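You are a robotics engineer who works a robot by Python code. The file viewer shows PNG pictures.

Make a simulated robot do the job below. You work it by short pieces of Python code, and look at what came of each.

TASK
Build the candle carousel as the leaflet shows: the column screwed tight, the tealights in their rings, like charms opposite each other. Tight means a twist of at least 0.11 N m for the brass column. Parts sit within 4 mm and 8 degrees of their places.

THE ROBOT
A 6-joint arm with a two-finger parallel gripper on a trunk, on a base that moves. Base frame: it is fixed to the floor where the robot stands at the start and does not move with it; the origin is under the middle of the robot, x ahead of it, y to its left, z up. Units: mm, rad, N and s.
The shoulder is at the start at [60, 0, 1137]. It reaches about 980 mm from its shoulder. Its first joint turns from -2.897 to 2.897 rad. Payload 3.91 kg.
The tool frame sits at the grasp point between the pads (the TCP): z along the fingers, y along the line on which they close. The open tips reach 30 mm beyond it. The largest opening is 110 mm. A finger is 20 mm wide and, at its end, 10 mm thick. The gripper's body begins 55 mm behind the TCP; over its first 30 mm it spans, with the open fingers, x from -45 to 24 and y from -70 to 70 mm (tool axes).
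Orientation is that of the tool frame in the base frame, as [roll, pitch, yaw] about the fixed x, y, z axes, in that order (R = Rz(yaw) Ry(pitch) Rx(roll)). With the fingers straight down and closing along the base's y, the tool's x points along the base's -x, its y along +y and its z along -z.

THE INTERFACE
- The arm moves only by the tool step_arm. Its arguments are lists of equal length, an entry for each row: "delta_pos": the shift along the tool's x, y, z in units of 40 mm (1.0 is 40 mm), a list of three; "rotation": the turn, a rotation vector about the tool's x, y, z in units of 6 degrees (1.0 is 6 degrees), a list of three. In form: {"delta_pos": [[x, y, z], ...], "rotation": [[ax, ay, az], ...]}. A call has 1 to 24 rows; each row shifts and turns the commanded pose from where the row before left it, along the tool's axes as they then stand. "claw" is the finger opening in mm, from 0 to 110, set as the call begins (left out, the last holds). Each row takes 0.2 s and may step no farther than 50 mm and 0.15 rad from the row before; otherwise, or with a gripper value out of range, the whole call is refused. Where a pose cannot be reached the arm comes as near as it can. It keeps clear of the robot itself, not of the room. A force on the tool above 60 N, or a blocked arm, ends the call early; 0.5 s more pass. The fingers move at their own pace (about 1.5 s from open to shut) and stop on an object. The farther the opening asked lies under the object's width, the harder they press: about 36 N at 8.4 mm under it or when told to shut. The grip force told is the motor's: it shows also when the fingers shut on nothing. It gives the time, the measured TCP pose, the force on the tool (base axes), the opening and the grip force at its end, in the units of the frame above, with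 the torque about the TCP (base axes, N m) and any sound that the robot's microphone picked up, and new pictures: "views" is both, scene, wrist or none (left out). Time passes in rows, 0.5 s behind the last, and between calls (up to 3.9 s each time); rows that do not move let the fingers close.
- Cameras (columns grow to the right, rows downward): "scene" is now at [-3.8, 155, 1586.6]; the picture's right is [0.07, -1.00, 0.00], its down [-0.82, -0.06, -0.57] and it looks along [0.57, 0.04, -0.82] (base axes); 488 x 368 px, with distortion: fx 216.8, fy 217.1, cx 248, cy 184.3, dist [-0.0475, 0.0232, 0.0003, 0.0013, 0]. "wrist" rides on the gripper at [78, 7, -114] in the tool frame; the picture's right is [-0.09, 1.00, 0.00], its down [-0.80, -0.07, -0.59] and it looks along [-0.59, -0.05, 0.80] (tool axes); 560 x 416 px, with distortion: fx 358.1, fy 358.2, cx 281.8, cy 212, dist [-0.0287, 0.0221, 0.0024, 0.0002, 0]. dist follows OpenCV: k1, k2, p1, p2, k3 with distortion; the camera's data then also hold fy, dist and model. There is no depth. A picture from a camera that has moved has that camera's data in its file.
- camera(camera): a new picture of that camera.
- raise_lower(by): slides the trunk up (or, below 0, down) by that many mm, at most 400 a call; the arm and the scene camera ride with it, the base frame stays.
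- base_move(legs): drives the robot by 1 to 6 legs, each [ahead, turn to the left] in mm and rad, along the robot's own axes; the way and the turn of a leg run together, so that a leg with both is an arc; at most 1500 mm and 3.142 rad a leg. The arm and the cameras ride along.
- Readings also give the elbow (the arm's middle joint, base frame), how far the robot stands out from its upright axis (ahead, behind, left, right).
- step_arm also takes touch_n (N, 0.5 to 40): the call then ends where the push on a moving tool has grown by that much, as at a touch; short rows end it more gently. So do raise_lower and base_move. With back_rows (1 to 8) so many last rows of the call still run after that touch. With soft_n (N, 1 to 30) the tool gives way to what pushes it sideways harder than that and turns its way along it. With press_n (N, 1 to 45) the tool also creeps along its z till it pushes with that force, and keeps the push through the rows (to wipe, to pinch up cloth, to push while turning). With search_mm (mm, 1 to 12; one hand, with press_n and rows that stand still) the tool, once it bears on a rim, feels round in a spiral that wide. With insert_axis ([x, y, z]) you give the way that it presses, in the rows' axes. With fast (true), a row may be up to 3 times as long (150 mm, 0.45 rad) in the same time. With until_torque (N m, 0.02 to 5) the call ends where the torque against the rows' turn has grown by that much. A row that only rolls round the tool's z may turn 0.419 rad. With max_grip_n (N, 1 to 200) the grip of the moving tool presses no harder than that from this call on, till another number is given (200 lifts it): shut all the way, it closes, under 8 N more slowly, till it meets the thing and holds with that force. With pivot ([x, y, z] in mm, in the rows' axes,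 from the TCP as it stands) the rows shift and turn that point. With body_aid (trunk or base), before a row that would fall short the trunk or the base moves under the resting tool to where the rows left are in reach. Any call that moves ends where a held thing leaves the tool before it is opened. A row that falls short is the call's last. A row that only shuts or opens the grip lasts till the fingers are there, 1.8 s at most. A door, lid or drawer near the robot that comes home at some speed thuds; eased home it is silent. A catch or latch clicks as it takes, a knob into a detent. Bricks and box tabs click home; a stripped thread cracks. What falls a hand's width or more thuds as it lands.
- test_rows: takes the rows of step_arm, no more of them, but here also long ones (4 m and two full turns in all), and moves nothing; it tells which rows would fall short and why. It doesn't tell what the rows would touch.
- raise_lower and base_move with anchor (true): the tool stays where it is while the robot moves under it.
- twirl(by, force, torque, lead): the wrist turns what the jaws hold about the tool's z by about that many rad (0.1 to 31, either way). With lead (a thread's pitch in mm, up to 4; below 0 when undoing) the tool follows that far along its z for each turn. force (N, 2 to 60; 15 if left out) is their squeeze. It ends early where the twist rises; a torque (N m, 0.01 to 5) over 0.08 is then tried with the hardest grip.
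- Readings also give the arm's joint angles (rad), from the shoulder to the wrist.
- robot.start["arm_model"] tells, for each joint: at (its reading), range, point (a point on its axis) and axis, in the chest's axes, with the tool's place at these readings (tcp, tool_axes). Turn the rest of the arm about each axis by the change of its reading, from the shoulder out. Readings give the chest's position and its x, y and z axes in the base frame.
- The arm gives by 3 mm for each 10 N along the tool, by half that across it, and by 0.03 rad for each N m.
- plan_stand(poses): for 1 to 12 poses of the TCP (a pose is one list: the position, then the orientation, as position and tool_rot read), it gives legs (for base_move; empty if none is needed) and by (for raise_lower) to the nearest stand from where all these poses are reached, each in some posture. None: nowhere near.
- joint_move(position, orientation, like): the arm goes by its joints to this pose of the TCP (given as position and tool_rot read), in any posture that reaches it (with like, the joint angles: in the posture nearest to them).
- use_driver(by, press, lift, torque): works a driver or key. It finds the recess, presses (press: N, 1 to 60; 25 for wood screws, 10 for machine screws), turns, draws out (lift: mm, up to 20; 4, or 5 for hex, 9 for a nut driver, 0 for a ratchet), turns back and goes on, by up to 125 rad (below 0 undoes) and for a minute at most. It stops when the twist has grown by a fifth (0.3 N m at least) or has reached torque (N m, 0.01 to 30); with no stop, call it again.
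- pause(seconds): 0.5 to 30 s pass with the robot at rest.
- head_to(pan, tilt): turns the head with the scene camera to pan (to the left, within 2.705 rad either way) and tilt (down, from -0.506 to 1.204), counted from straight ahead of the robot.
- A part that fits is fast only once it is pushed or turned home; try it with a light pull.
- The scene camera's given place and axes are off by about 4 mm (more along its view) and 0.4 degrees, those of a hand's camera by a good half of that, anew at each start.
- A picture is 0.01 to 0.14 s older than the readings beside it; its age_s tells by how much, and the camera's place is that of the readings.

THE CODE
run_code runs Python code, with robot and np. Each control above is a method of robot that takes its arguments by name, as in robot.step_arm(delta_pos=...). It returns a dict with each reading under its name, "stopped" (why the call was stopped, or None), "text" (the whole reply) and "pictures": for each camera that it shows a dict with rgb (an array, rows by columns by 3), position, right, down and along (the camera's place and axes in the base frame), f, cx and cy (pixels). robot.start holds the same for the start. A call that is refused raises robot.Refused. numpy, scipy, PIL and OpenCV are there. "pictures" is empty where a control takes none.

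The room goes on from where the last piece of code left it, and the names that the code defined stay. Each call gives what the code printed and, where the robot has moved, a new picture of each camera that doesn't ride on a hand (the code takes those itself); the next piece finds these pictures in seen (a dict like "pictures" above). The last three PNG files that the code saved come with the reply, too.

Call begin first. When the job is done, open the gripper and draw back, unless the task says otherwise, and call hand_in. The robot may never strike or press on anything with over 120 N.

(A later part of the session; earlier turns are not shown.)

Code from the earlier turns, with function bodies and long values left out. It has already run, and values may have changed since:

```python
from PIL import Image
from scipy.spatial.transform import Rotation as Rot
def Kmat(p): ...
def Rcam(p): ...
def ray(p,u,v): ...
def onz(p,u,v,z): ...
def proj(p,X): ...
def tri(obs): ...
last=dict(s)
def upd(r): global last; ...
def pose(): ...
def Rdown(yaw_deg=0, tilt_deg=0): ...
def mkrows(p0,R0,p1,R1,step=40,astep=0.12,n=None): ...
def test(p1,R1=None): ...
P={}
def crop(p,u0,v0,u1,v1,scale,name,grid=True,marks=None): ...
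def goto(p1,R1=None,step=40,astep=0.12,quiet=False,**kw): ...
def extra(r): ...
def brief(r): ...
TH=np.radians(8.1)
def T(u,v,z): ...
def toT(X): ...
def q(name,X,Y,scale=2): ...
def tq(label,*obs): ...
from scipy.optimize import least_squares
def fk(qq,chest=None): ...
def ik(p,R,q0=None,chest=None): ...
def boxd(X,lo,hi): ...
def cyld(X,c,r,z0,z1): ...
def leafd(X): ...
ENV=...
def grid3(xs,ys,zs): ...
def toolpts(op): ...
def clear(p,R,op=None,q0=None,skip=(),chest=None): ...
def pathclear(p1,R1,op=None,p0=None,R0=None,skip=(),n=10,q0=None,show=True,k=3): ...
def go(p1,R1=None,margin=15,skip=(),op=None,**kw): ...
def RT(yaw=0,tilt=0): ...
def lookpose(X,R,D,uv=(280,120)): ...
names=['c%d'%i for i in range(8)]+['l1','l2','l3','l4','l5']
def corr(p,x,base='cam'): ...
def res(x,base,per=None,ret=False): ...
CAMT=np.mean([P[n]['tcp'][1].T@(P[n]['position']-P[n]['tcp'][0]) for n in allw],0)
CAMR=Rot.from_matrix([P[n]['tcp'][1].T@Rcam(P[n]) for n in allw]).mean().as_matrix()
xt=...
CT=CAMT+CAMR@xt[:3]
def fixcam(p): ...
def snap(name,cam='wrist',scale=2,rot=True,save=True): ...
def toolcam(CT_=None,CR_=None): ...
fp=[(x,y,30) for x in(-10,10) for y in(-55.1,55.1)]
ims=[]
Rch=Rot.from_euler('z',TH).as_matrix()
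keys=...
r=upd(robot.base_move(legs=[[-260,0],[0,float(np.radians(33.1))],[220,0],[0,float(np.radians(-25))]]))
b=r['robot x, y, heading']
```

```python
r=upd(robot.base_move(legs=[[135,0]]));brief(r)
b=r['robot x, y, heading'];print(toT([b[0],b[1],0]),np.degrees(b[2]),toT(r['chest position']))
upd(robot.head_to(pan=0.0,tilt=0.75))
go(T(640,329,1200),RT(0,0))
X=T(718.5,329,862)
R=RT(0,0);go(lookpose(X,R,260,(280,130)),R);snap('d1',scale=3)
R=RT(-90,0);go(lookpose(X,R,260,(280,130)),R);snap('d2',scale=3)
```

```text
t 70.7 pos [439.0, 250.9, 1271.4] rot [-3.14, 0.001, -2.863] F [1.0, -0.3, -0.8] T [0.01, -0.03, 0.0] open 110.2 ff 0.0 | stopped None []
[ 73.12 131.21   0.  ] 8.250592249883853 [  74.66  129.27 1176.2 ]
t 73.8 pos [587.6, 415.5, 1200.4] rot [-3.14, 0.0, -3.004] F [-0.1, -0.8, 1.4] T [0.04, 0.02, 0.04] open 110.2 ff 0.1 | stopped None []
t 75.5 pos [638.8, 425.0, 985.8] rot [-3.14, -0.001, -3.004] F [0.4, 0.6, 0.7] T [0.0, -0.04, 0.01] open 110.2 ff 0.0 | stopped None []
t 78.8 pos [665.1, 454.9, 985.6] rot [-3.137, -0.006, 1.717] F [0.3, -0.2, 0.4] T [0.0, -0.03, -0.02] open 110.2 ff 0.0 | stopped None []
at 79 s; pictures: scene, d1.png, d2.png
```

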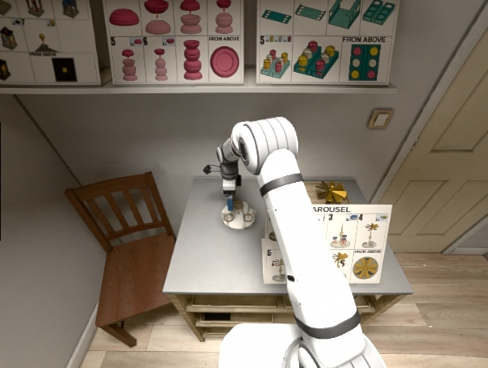

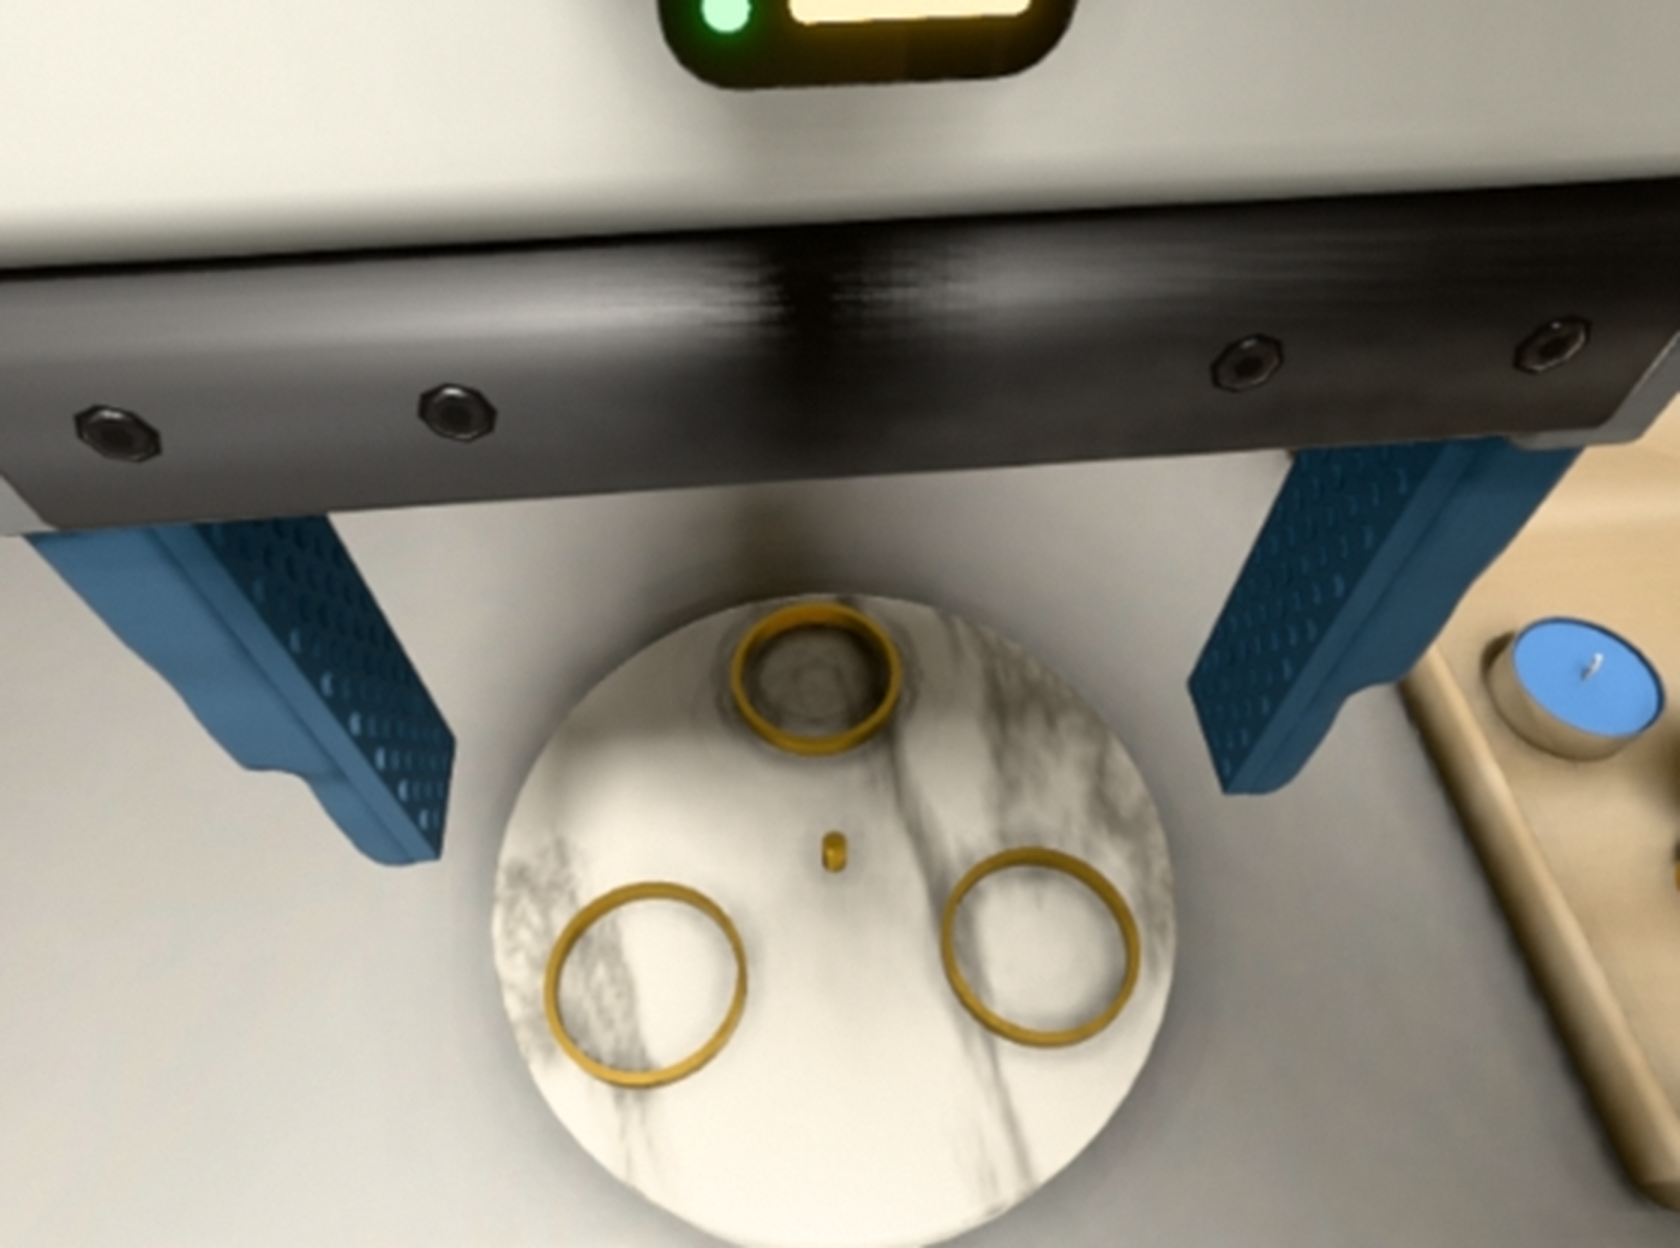

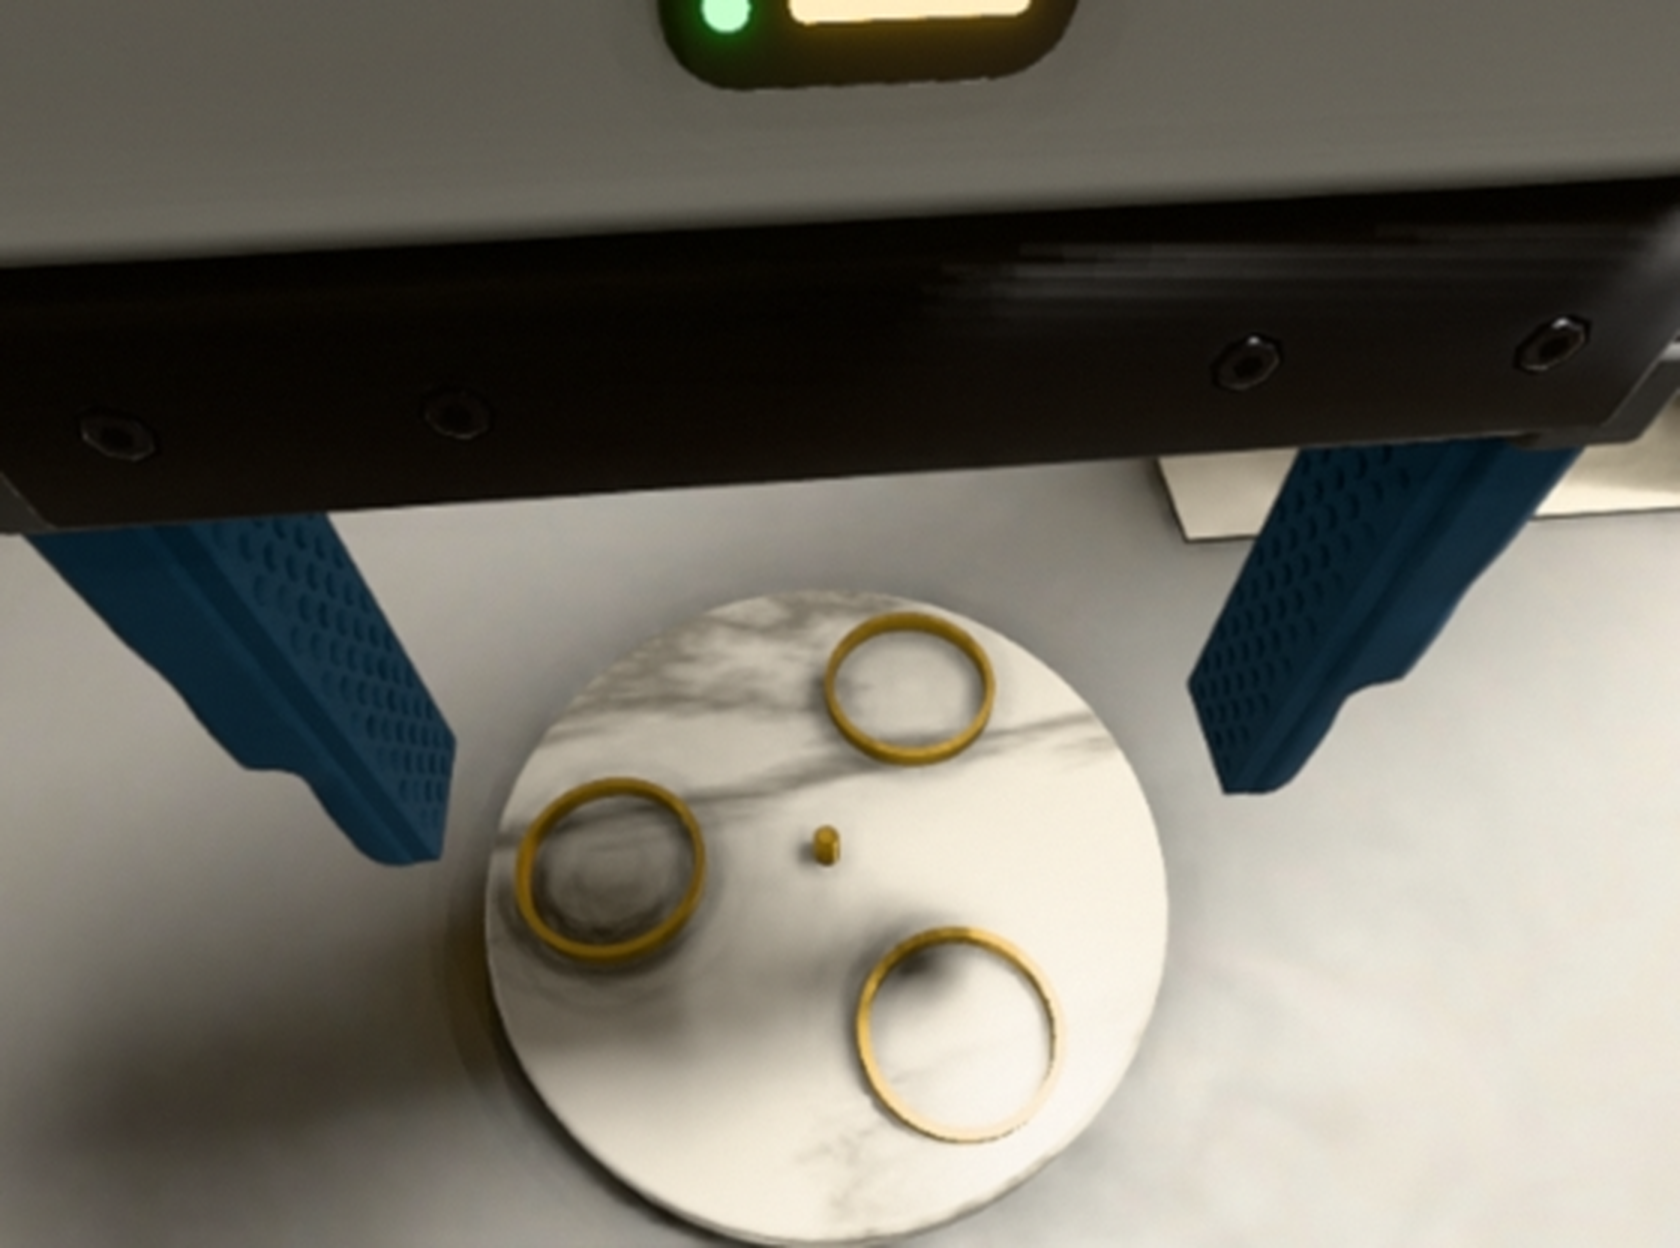

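```python
R=RT(0,0);go(T(700,329,1010),R,quiet=True)
R=RT(90,0);go(lookpose(X,R,260,(280,130)),R);snap('d3',scale=3)
R=RT(0,0);go(T(700,329,1010),R,quiet=True)
R=RT(-70,40);go(lookpose(X,R,230,(280,60)),R);snap('d4',scale=3)
```

```text
t 85.2 pos [664.7, 400.4, 986.2] rot [3.141, 0.002, -1.424] F [-0.6, -0.2, -0.4] T [0.0, 0.03, 0.0] open 110.2 ff 0.1 | stopped None []
t 91.4 pos [639.3, 473.8, 962.3] rot [-3.141, 0.698, 2.068] F [-0.5, 0.1, -0.5] T [-0.02, -0.01, -0.04] open 110.2 ff 0.1 | stopped None []
at 91 s; pictures: scene, d3.png, d4.png
```

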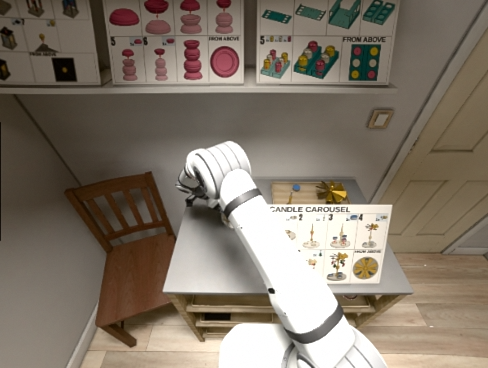

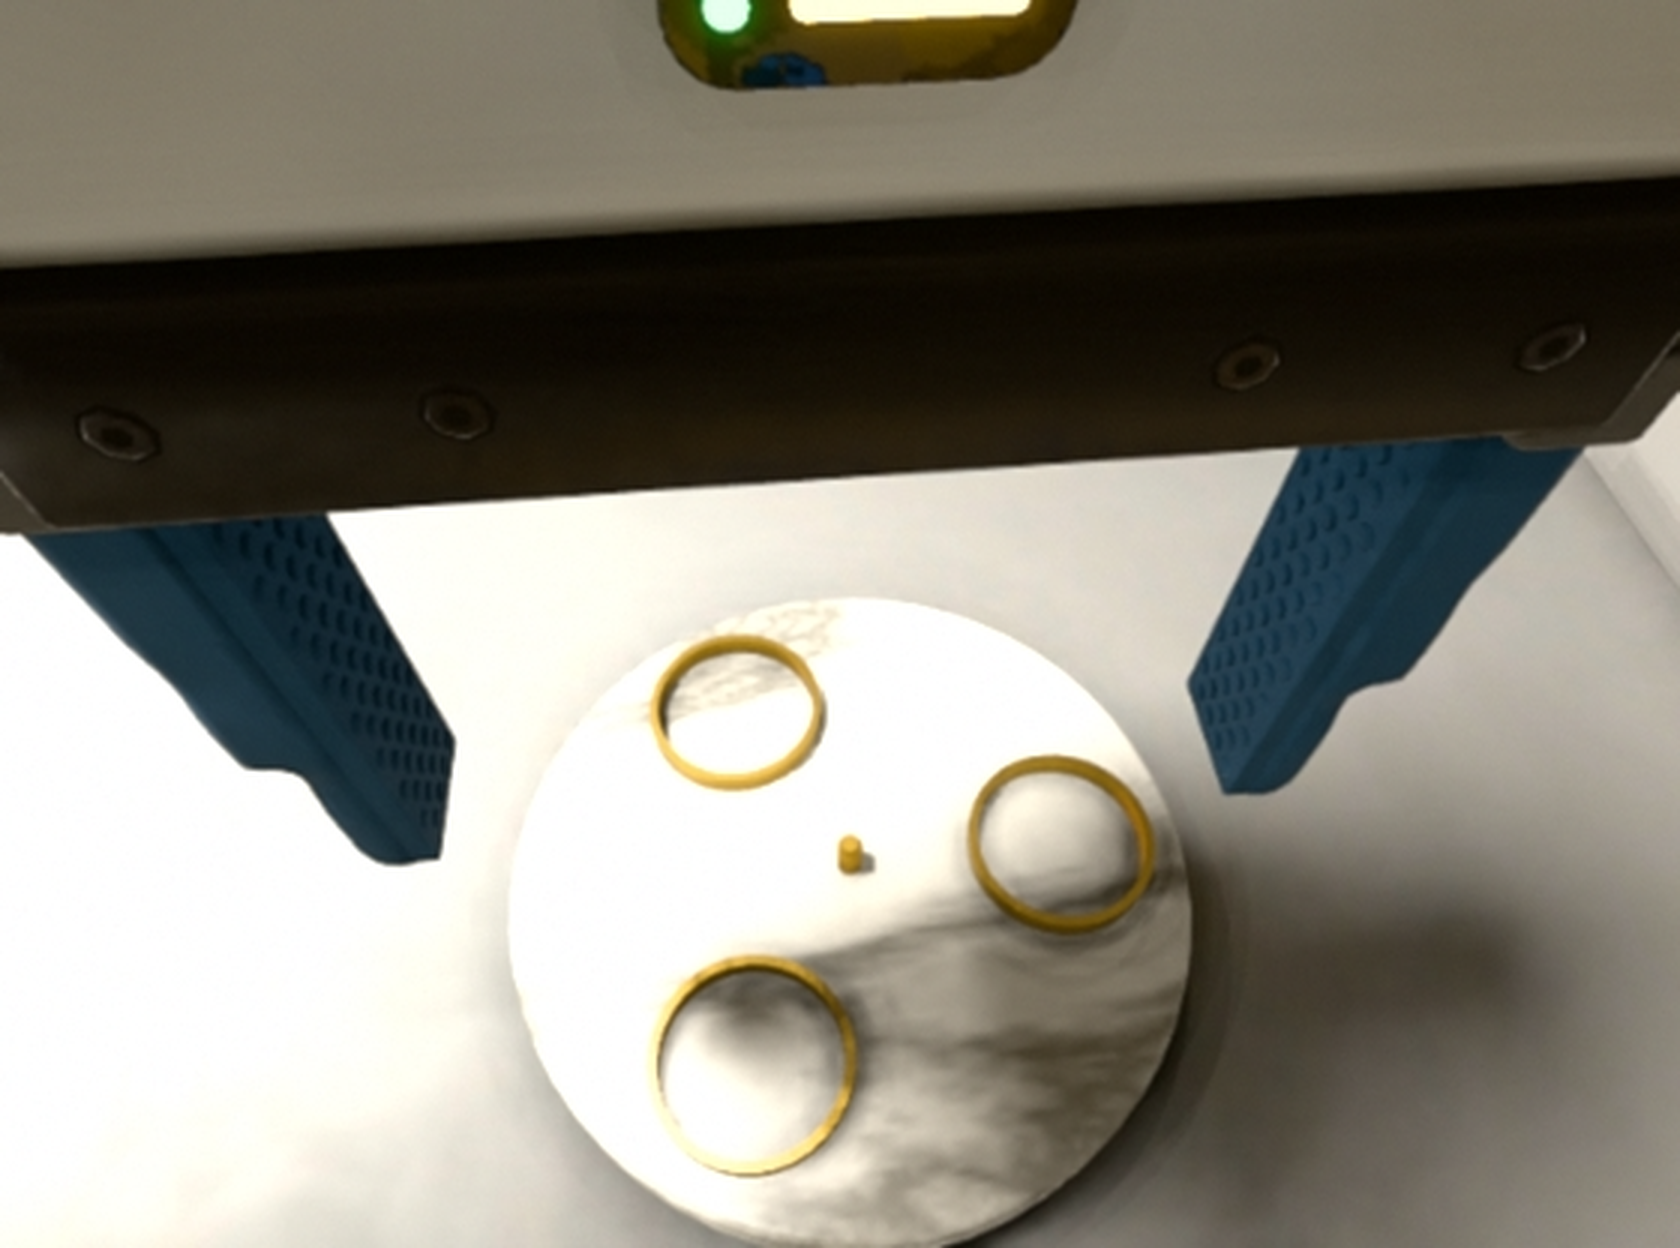

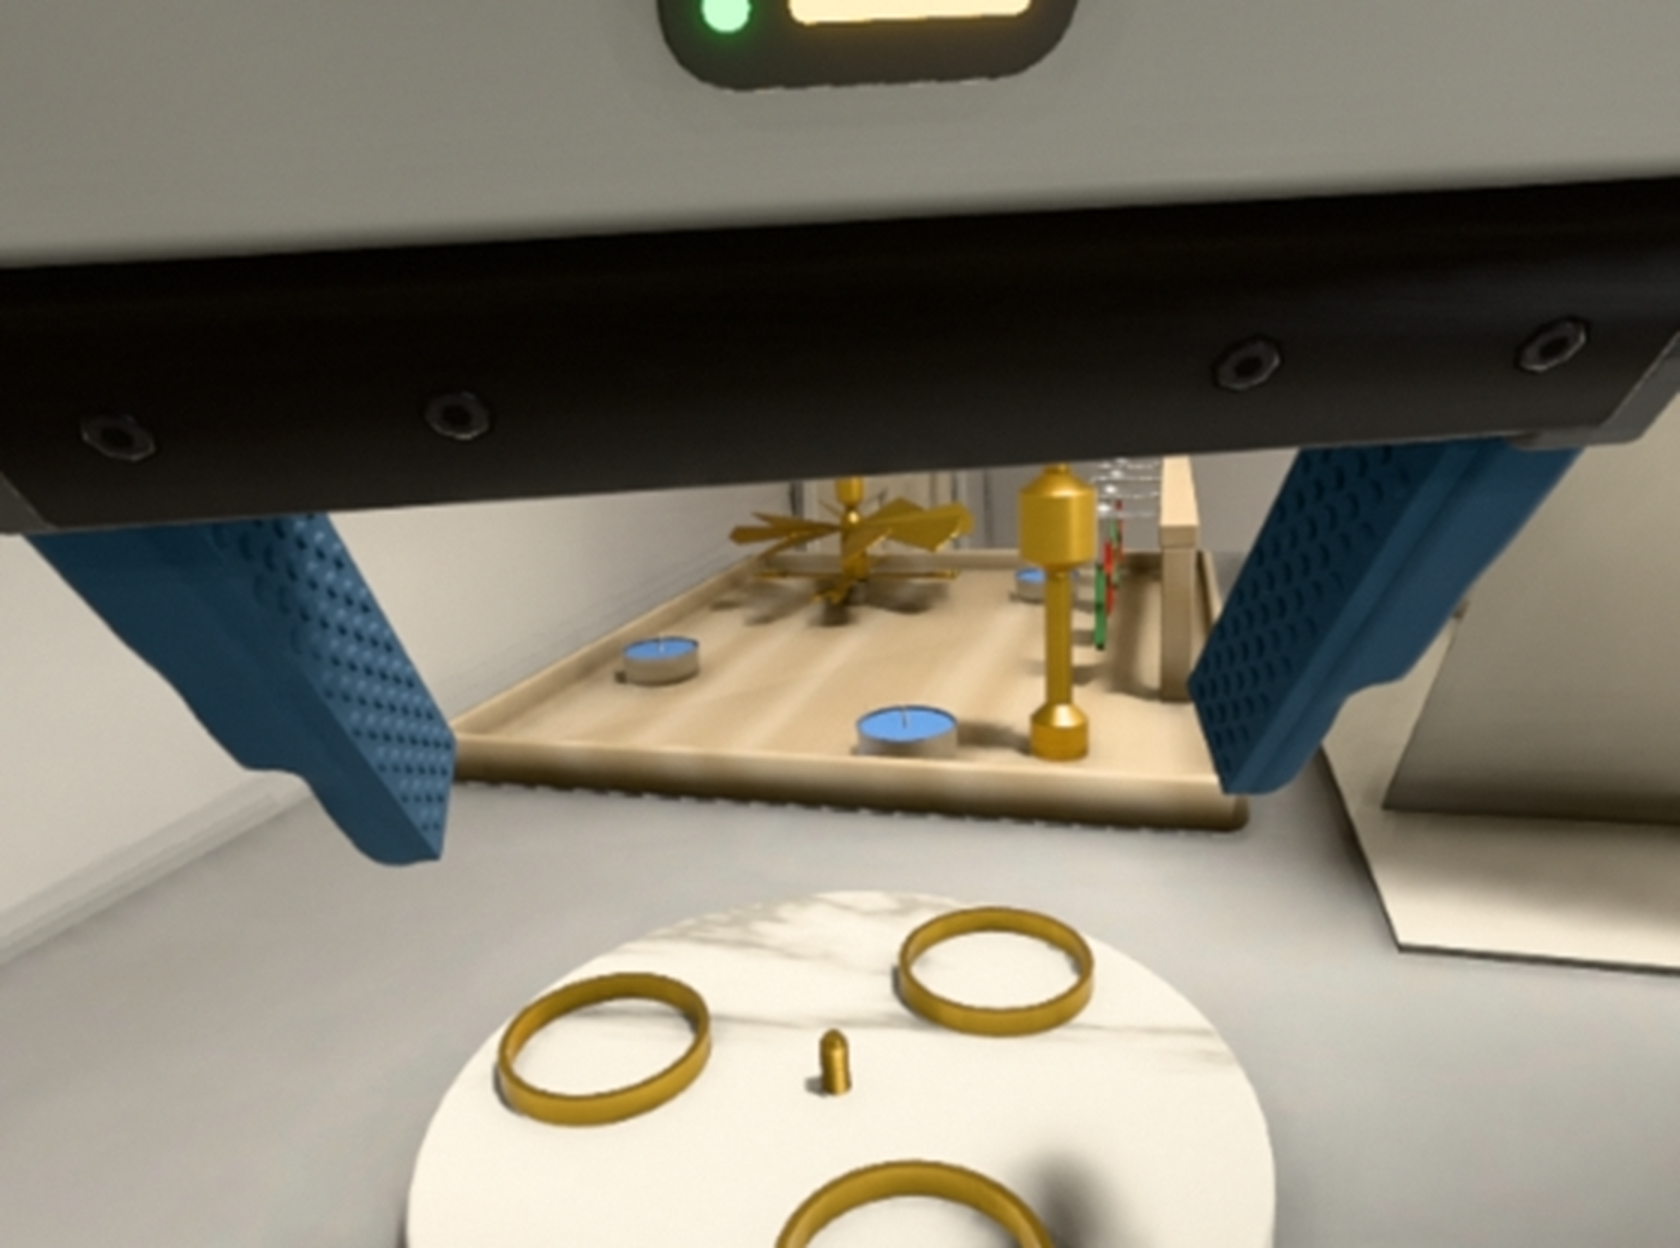

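```python
q3=lambda n,X,Y:q(n,X,Y,3)
tq('stud tip',q3('d1',834,838),q3('d2',826,832),q3('d3',850,843),q3('d4',834,1031))
tq('stud base',q3('d1',834,861),q3('d2',827,855),q3('d3',850,864),q3('d4',836,1086))
tq('ring far',q3('d1',816,678),q3('d2',610,868),q3('d3',1061,844),q3('d4',604,1047))
tq('ring left',q3('d1',646,985),q3('d2',961,1034),q3('d3',738,711))
tq('ring right',q3('d1',1041,947),q3('d2',910,688),q3('d3',752,1065),q3('d4',996,970))
R=RT(-75,45);go(T(690,230,1010),R);snap('k1',scale=3)
```

```text
stud tip [720.3  328.27 869.64] [0.91 0.71 0.86 0.5 ]
stud base [720.31 328.45 857.12] [1.19 0.52 1.   0.24]
ring far [771.19 328.45 858.52] [1.22 0.58 0.92 0.16]
ring left [695.12 372.43 857.81] [1.33 0.37 1.17]
ring right [694.97 284.45 858.65] [1.56 0.62 1.38 0.41]
t 92.7 pos [652.2, 323.8, 1008.1] rot [3.125, 0.779, 1.963] F [-0.7, 0.1, -0.6] T [-0.01, 0.01, 0.01] open 110.2 ff 0.1 | stopped None []
at 93 s; pictures: scene, k1.png
```

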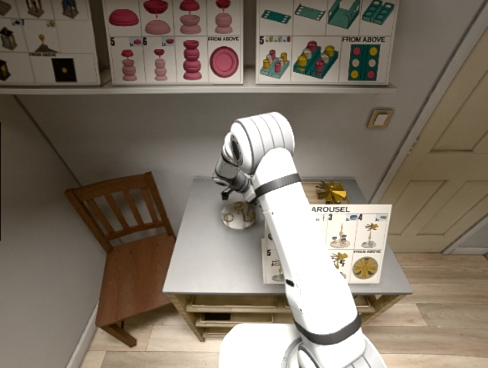

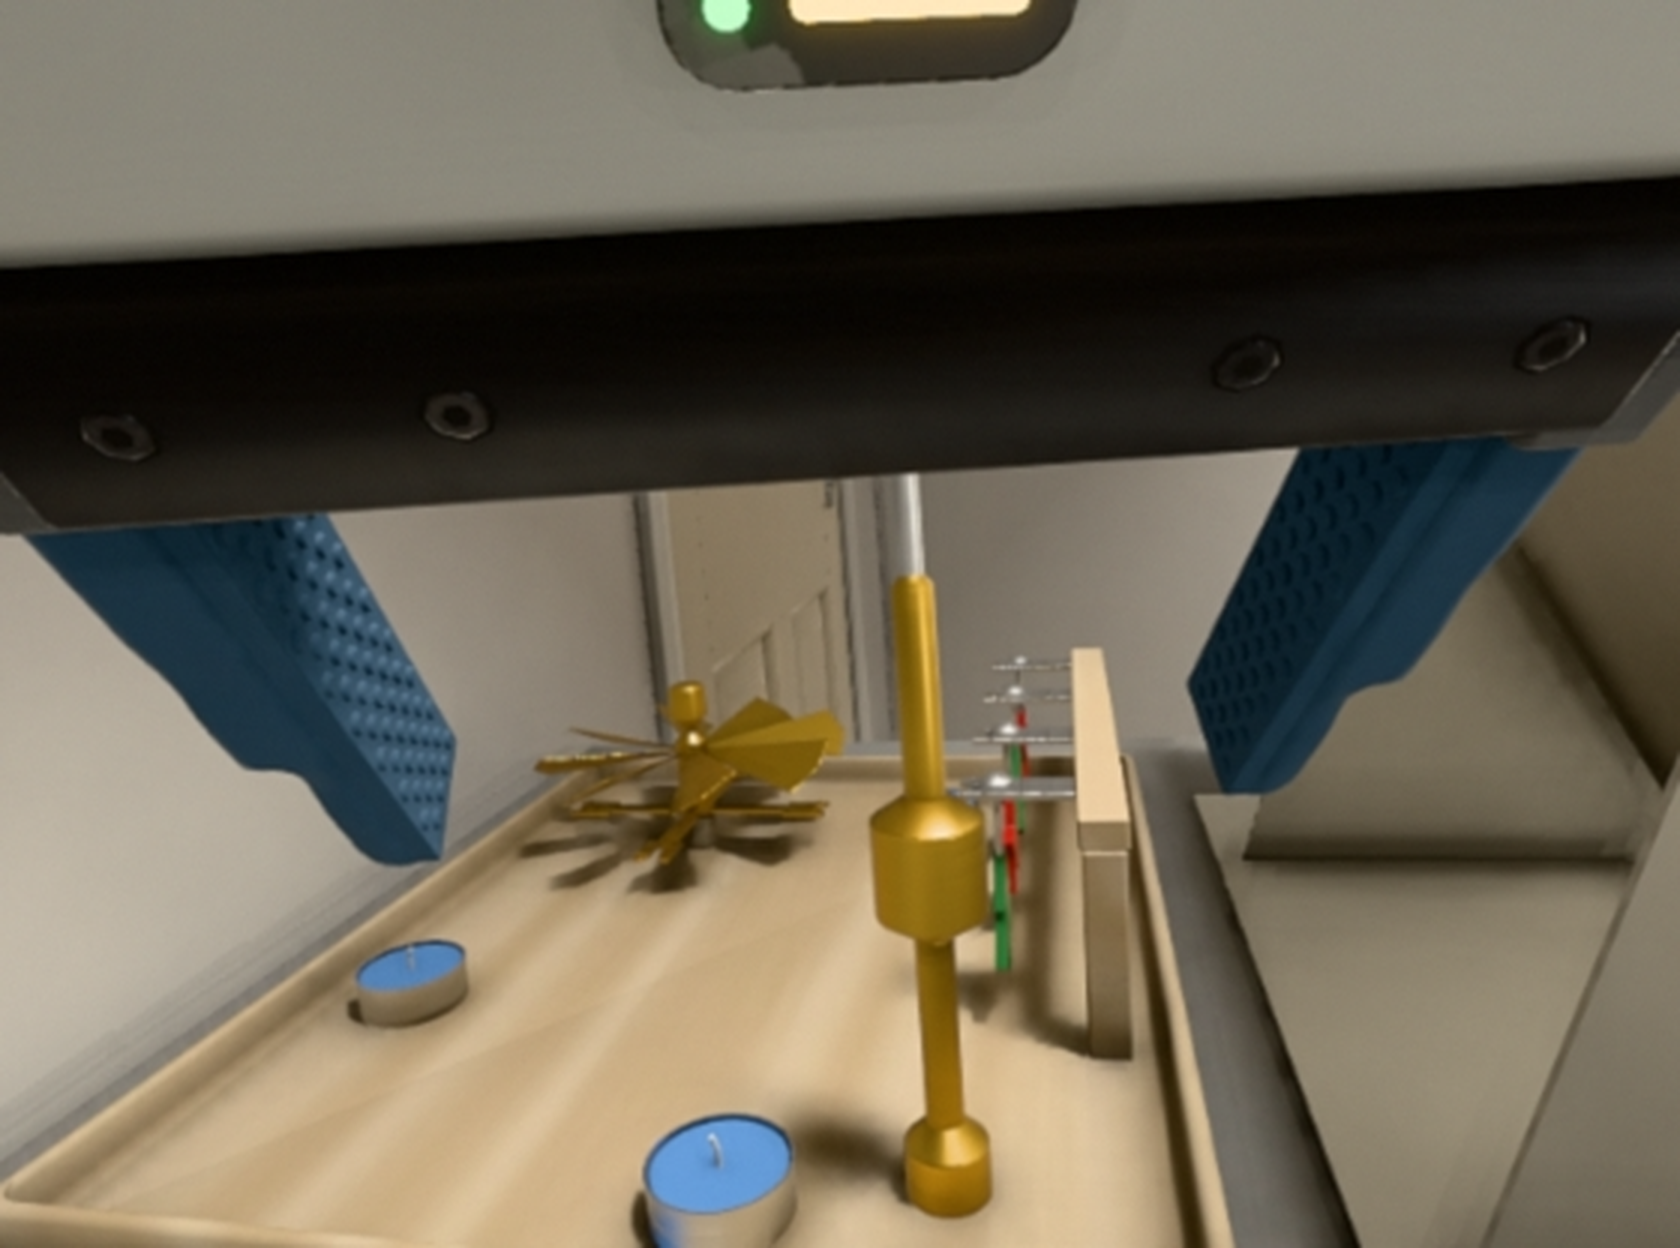

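```python
R=RT(-90,0);go(T(694,200,1100),R,quiet=True);go(T(694,109.5,1090),R);snap('k2',scale=3)
R=RT(-170,0);go(T(694,109.5,1090),R);snap('k3',scale=3);print(last['joint angles'])
```

```text
t 95.6 pos [670.7, 205.9, 1090.8] rot [3.139, 0.001, 1.717] F [-0.2, -0.7, -0.3] T [0.01, 0.03, 0.0] open 110.2 ff 0.0 | stopped None []
t 98.3 pos [673.3, 207.2, 1090.8] rot [-3.14, 0.0, 0.312] F [0.5, 0.0, 0.3] T [0.01, 0.0, 0.01] open 110.2 ff 0.1 | stopped None []
[0.038, 0.569, 0.0, 1.665, 0.002, 0.911, 2.934]
at 98 s; pictures: scene, k2.png, k3.png
```

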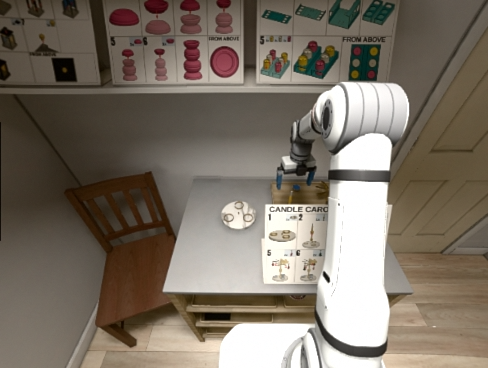

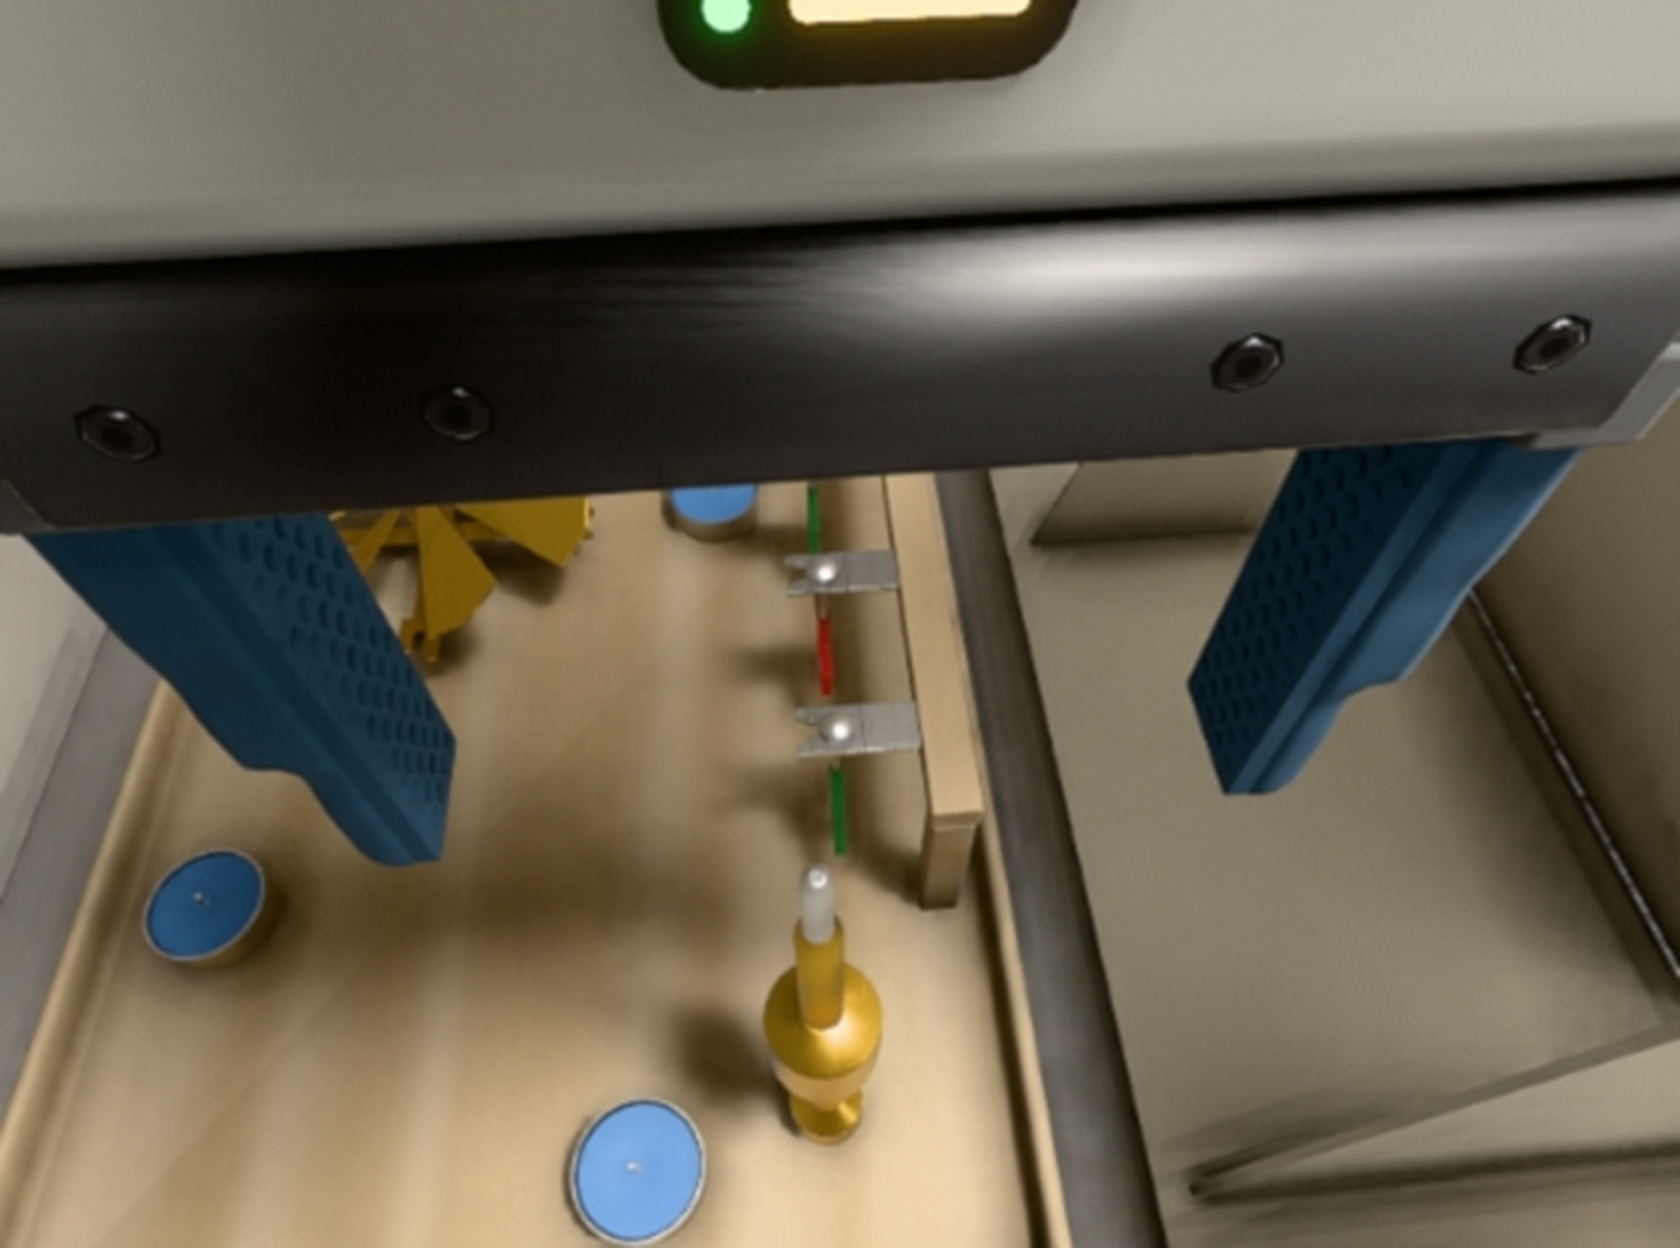

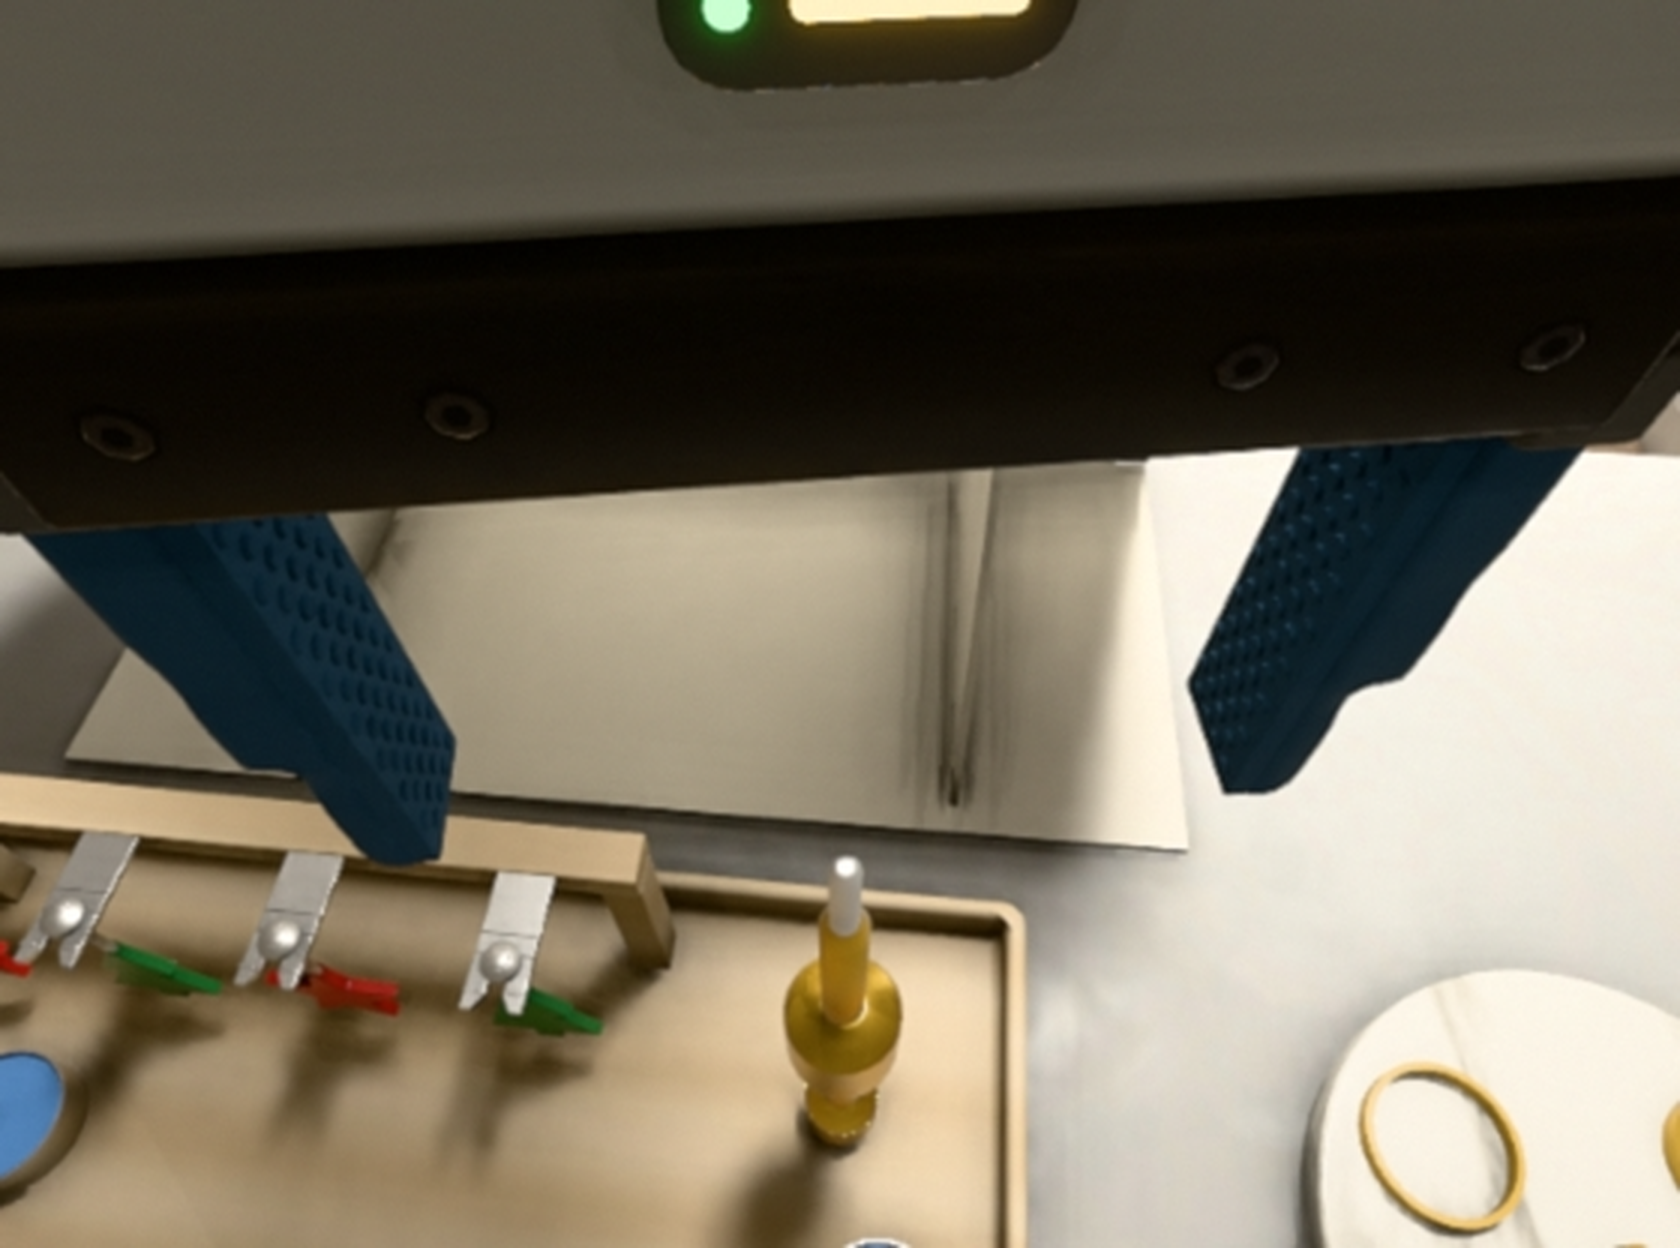

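```python
Xc=tq('tip',q3('k2',818,876),q3('k3',847,867))
tq('knob top',q3('k2',823,1020),q3('k3',843,1016))
tq('bead1',q3('k2',839,729),q3('k3',501,960),q3('k1',999,782))
tq('bead2',q3('k2',825,571),q3('k3',280,936),q3('k1',1009,731))
def onaxis(o,c):
    p0,d=ray(*o);c=np.array(c);t=((c[:2]-p0[:2])@d[:2])/(d[:2]@d[:2]);X=p0+t*d
    return X[2],float(np.cross(np.r_[d[:2]/np.linalg.norm(d[:2]),0],np.r_[X[:2]-c[:2],0])[2])
for lab,xy in [('rod top L',(891,580)),('rod top R',(933,578)),('pinL',(897,520)),('pinR',(922,520)),('knob sh',(925,800)),('knobtop L',(870,826)),('knobtop R',(985,822)),('knob bot L',(878,915)),('foot L',(908,1190)),('foot R',(992,1188))]:
    print(lab,np.round(onaxis(q3('k1',*xy),Xc),1))
```

```text
tip [ 696.27  112.6  1026.5 ] [0.73 0.73]
knob top [696.59 112.46 937.87] [0.98 0.98]
bead1 [684.81  22.04 920.63] [0.68 0.82 0.32]
bead2 [683.87 -39.   920.2 ] [0.45 0.45 0.14]
rod top L [1000.9    4.9]
rod top R [1000.7   -4.8]
pinL [1014.6    2.6]
pinR [1014.2   -3.1]
knob sh [947.3   0.3]
knobtop L [941.8  13.9]
knobtop R [941.3 -13.6]
knob bot L [918.8  13.6]
foot L [842.7  11. ]
foot R [842.6 -10.5]
at 98 s; pictures: none, as the robot has not moved
```

```python
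LM=[[('d1',834,838),('d2',826,832),('d3',850,843),('d4',834,1031)],
[('d1',834,861),('d2',827,855),('d3',850,864),('d4',836,1086)],
[('d1',816,678),('d2',610,868),('d3',1061,844),('d4',604,1047)],
[('d1',646,985),('d2',961,1034),('d3',738,711)],
[('d1',1041,947),('d2',910,688),('d3',752,1065),('d4',996,970)],
[('k2',818,876),('k3',847,867)],[('k2',823,1020),('k3',843,1016)],
[('k2',839,729),('k3',501,960),('k1',999,782)],[('k2',825,571),('k3',280,936),('k1',1009,731)]]
n2=['d1','d2','d3','d4','k1','k2','k3']
def res2(x,per):
    C={n:corr(corr(P[n],x,'tcp'),per[6*i:6*i+6]) for i,n in enumerate(n2)};out=[]
    for L in LM:
        obs=[(C[n],)+q3(n,a,b)[1:] for n,a,b in L];X,_=tri(obs)
        out+=[proj(c,X)-(u,v) for c,u,v in obs]
    return np.ravel(out)
sg=[.35,.35,.35,.08,.08,.1]
def f(x):
    a=x[6:6+6*len(names)];b=x[6+6*len(names):]
    return np.r_[res(x[:6],'tcp',a)/0.25,a/np.tile(sg,len(names)),res2(x[:6],b)/0.5,b/np.tile(sg,len(n2)),x[:6]/[2.5,2.5,2.5,.25,.25,.25]]
o=least_squares(f,np.r_[xt,np.zeros(6*len(n2))],loss='soft_l1',f_scale=2,max_nfev=12)
print(xt[:6],o.x[:6],np.sqrt(np.diag(np.linalg.inv(o.jac.T@o.jac)))[:6]);print(o.x[6+6*len(names):].reshape(-1,6))
xt2=o.x[:6]
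CTn=CAMT+CAMR@xt2[:3]; CRn=CAMR@Rot.from_rotvec(np.radians(xt2[3:6])).as_matrix()
print(CT,CTn,proj(toolcam(CTn,CRn),fp))
```

```text
[-0.57 -0.2   3.95  0.08  0.02  0.14] [-0.15 -0.23  4.12  0.06 -0.03  0.21] [0.35 0.5  0.76 0.04 0.08 0.08]
[[ 0.38  0.32  0.22 -0.09  0.09  0.03]
 [-0.35 -0.02 -0.06  0.   -0.07 -0.04]
 [ 0.1  -0.27 -0.24  0.08  0.02  0.01]
 [ 0.02 -0.06  0.07  0.01 -0.    0.01]
 [-0.01 -0.04 -0.01  0.01 -0.01  0.  ]
 [ 0.29 -0.12 -0.12  0.    0.05  0.04]
 [ 0.13  0.24  0.16 -0.05  0.01 -0.03]]
[  75.07    6.31 -110.98] [  74.96    6.72 -110.82] [[166.17 188.76]
 [405.21 169.81]
 [153.38 150.21]
 [410.42 128.31]]
at 98 s; pictures: none, as the robot has not moved
```

```python
CT,CR=CTn,CRn
for n in P:
    if 'tcp' in P[n]: fixcam(P[n])
Xc=tq('tip',q3('k2',818,876),q3('k3',847,867))
Xst=tq('stud tip',q3('d1',834,838),q3('d2',826,832),q3('d3',850,843),q3('d4',834,1031))
Xsb=tq('stud base',q3('d1',834,861),q3('d2',827,855),q3('d3',850,864),q3('d4',836,1086))
ENV['column']=lambda X:np.minimum(cyld(X,(696.3,112.6),5,845,1029),cyld(X,(696.3,112.6),14,917,945))
ENV['table']=lambda X:boxd(X,(375,-315,0),(990,595,843))
ENV['rack']=lambda X:boxd(X,(640,-192,845),(699,58,927))
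def still(n=3,**kw):
    r=upd(robot.step_arm(delta_pos=[[0,0,0]]*n,rotation=[[0,0,0]]*n,**kw));return r
still(6,claw=44)
go([Xc[0],Xc[1],986],RT(-170,0),margin=8,step=20);still(2);snap('k4',scale=3)
go([Xc[0],Xc[1],986],RT(-80,0),margin=8);still(2);snap('k5',scale=3);brief(last);print(Xc)
```

```text
tip [ 696.44  112.42 1026.68] [0.55 0.55]
stud tip [720.38 328.38 869.82] [0.85 0.87 0.7  0.29]
stud base [720.39 328.56 857.32] [1.13 0.66 0.8  0.06]
t 102.1 pos [672.3, 209.6, 985.8] rot [-3.14, -0.003, 0.318] F [0.0, -0.2, 0.5] T [0.02, 0.02, -0.02] open 43.9 ff 0.1 | stopped None []
t 105.7 pos [675.2, 208.5, 984.6] rot [-3.142, 0.004, 1.887] F [0.2, 0.4, -0.2] T [0.0, 0.02, 0.0] open 43.9 ff 0.1 | stopped None []
t 106.1 pos [675.1, 208.5, 984.6] rot [-3.142, 0.004, 1.885] F [0.0, 1.1, 0.8] T [-0.04, -0.04, -0.01] open 43.9 ff 0.1 | stopped None ['mean force: [0.23, -0.44, -0.68]']
[ 673.65  209.43 1026.68]
at 106 s; pictures: scene, k4.png, k5.png
```

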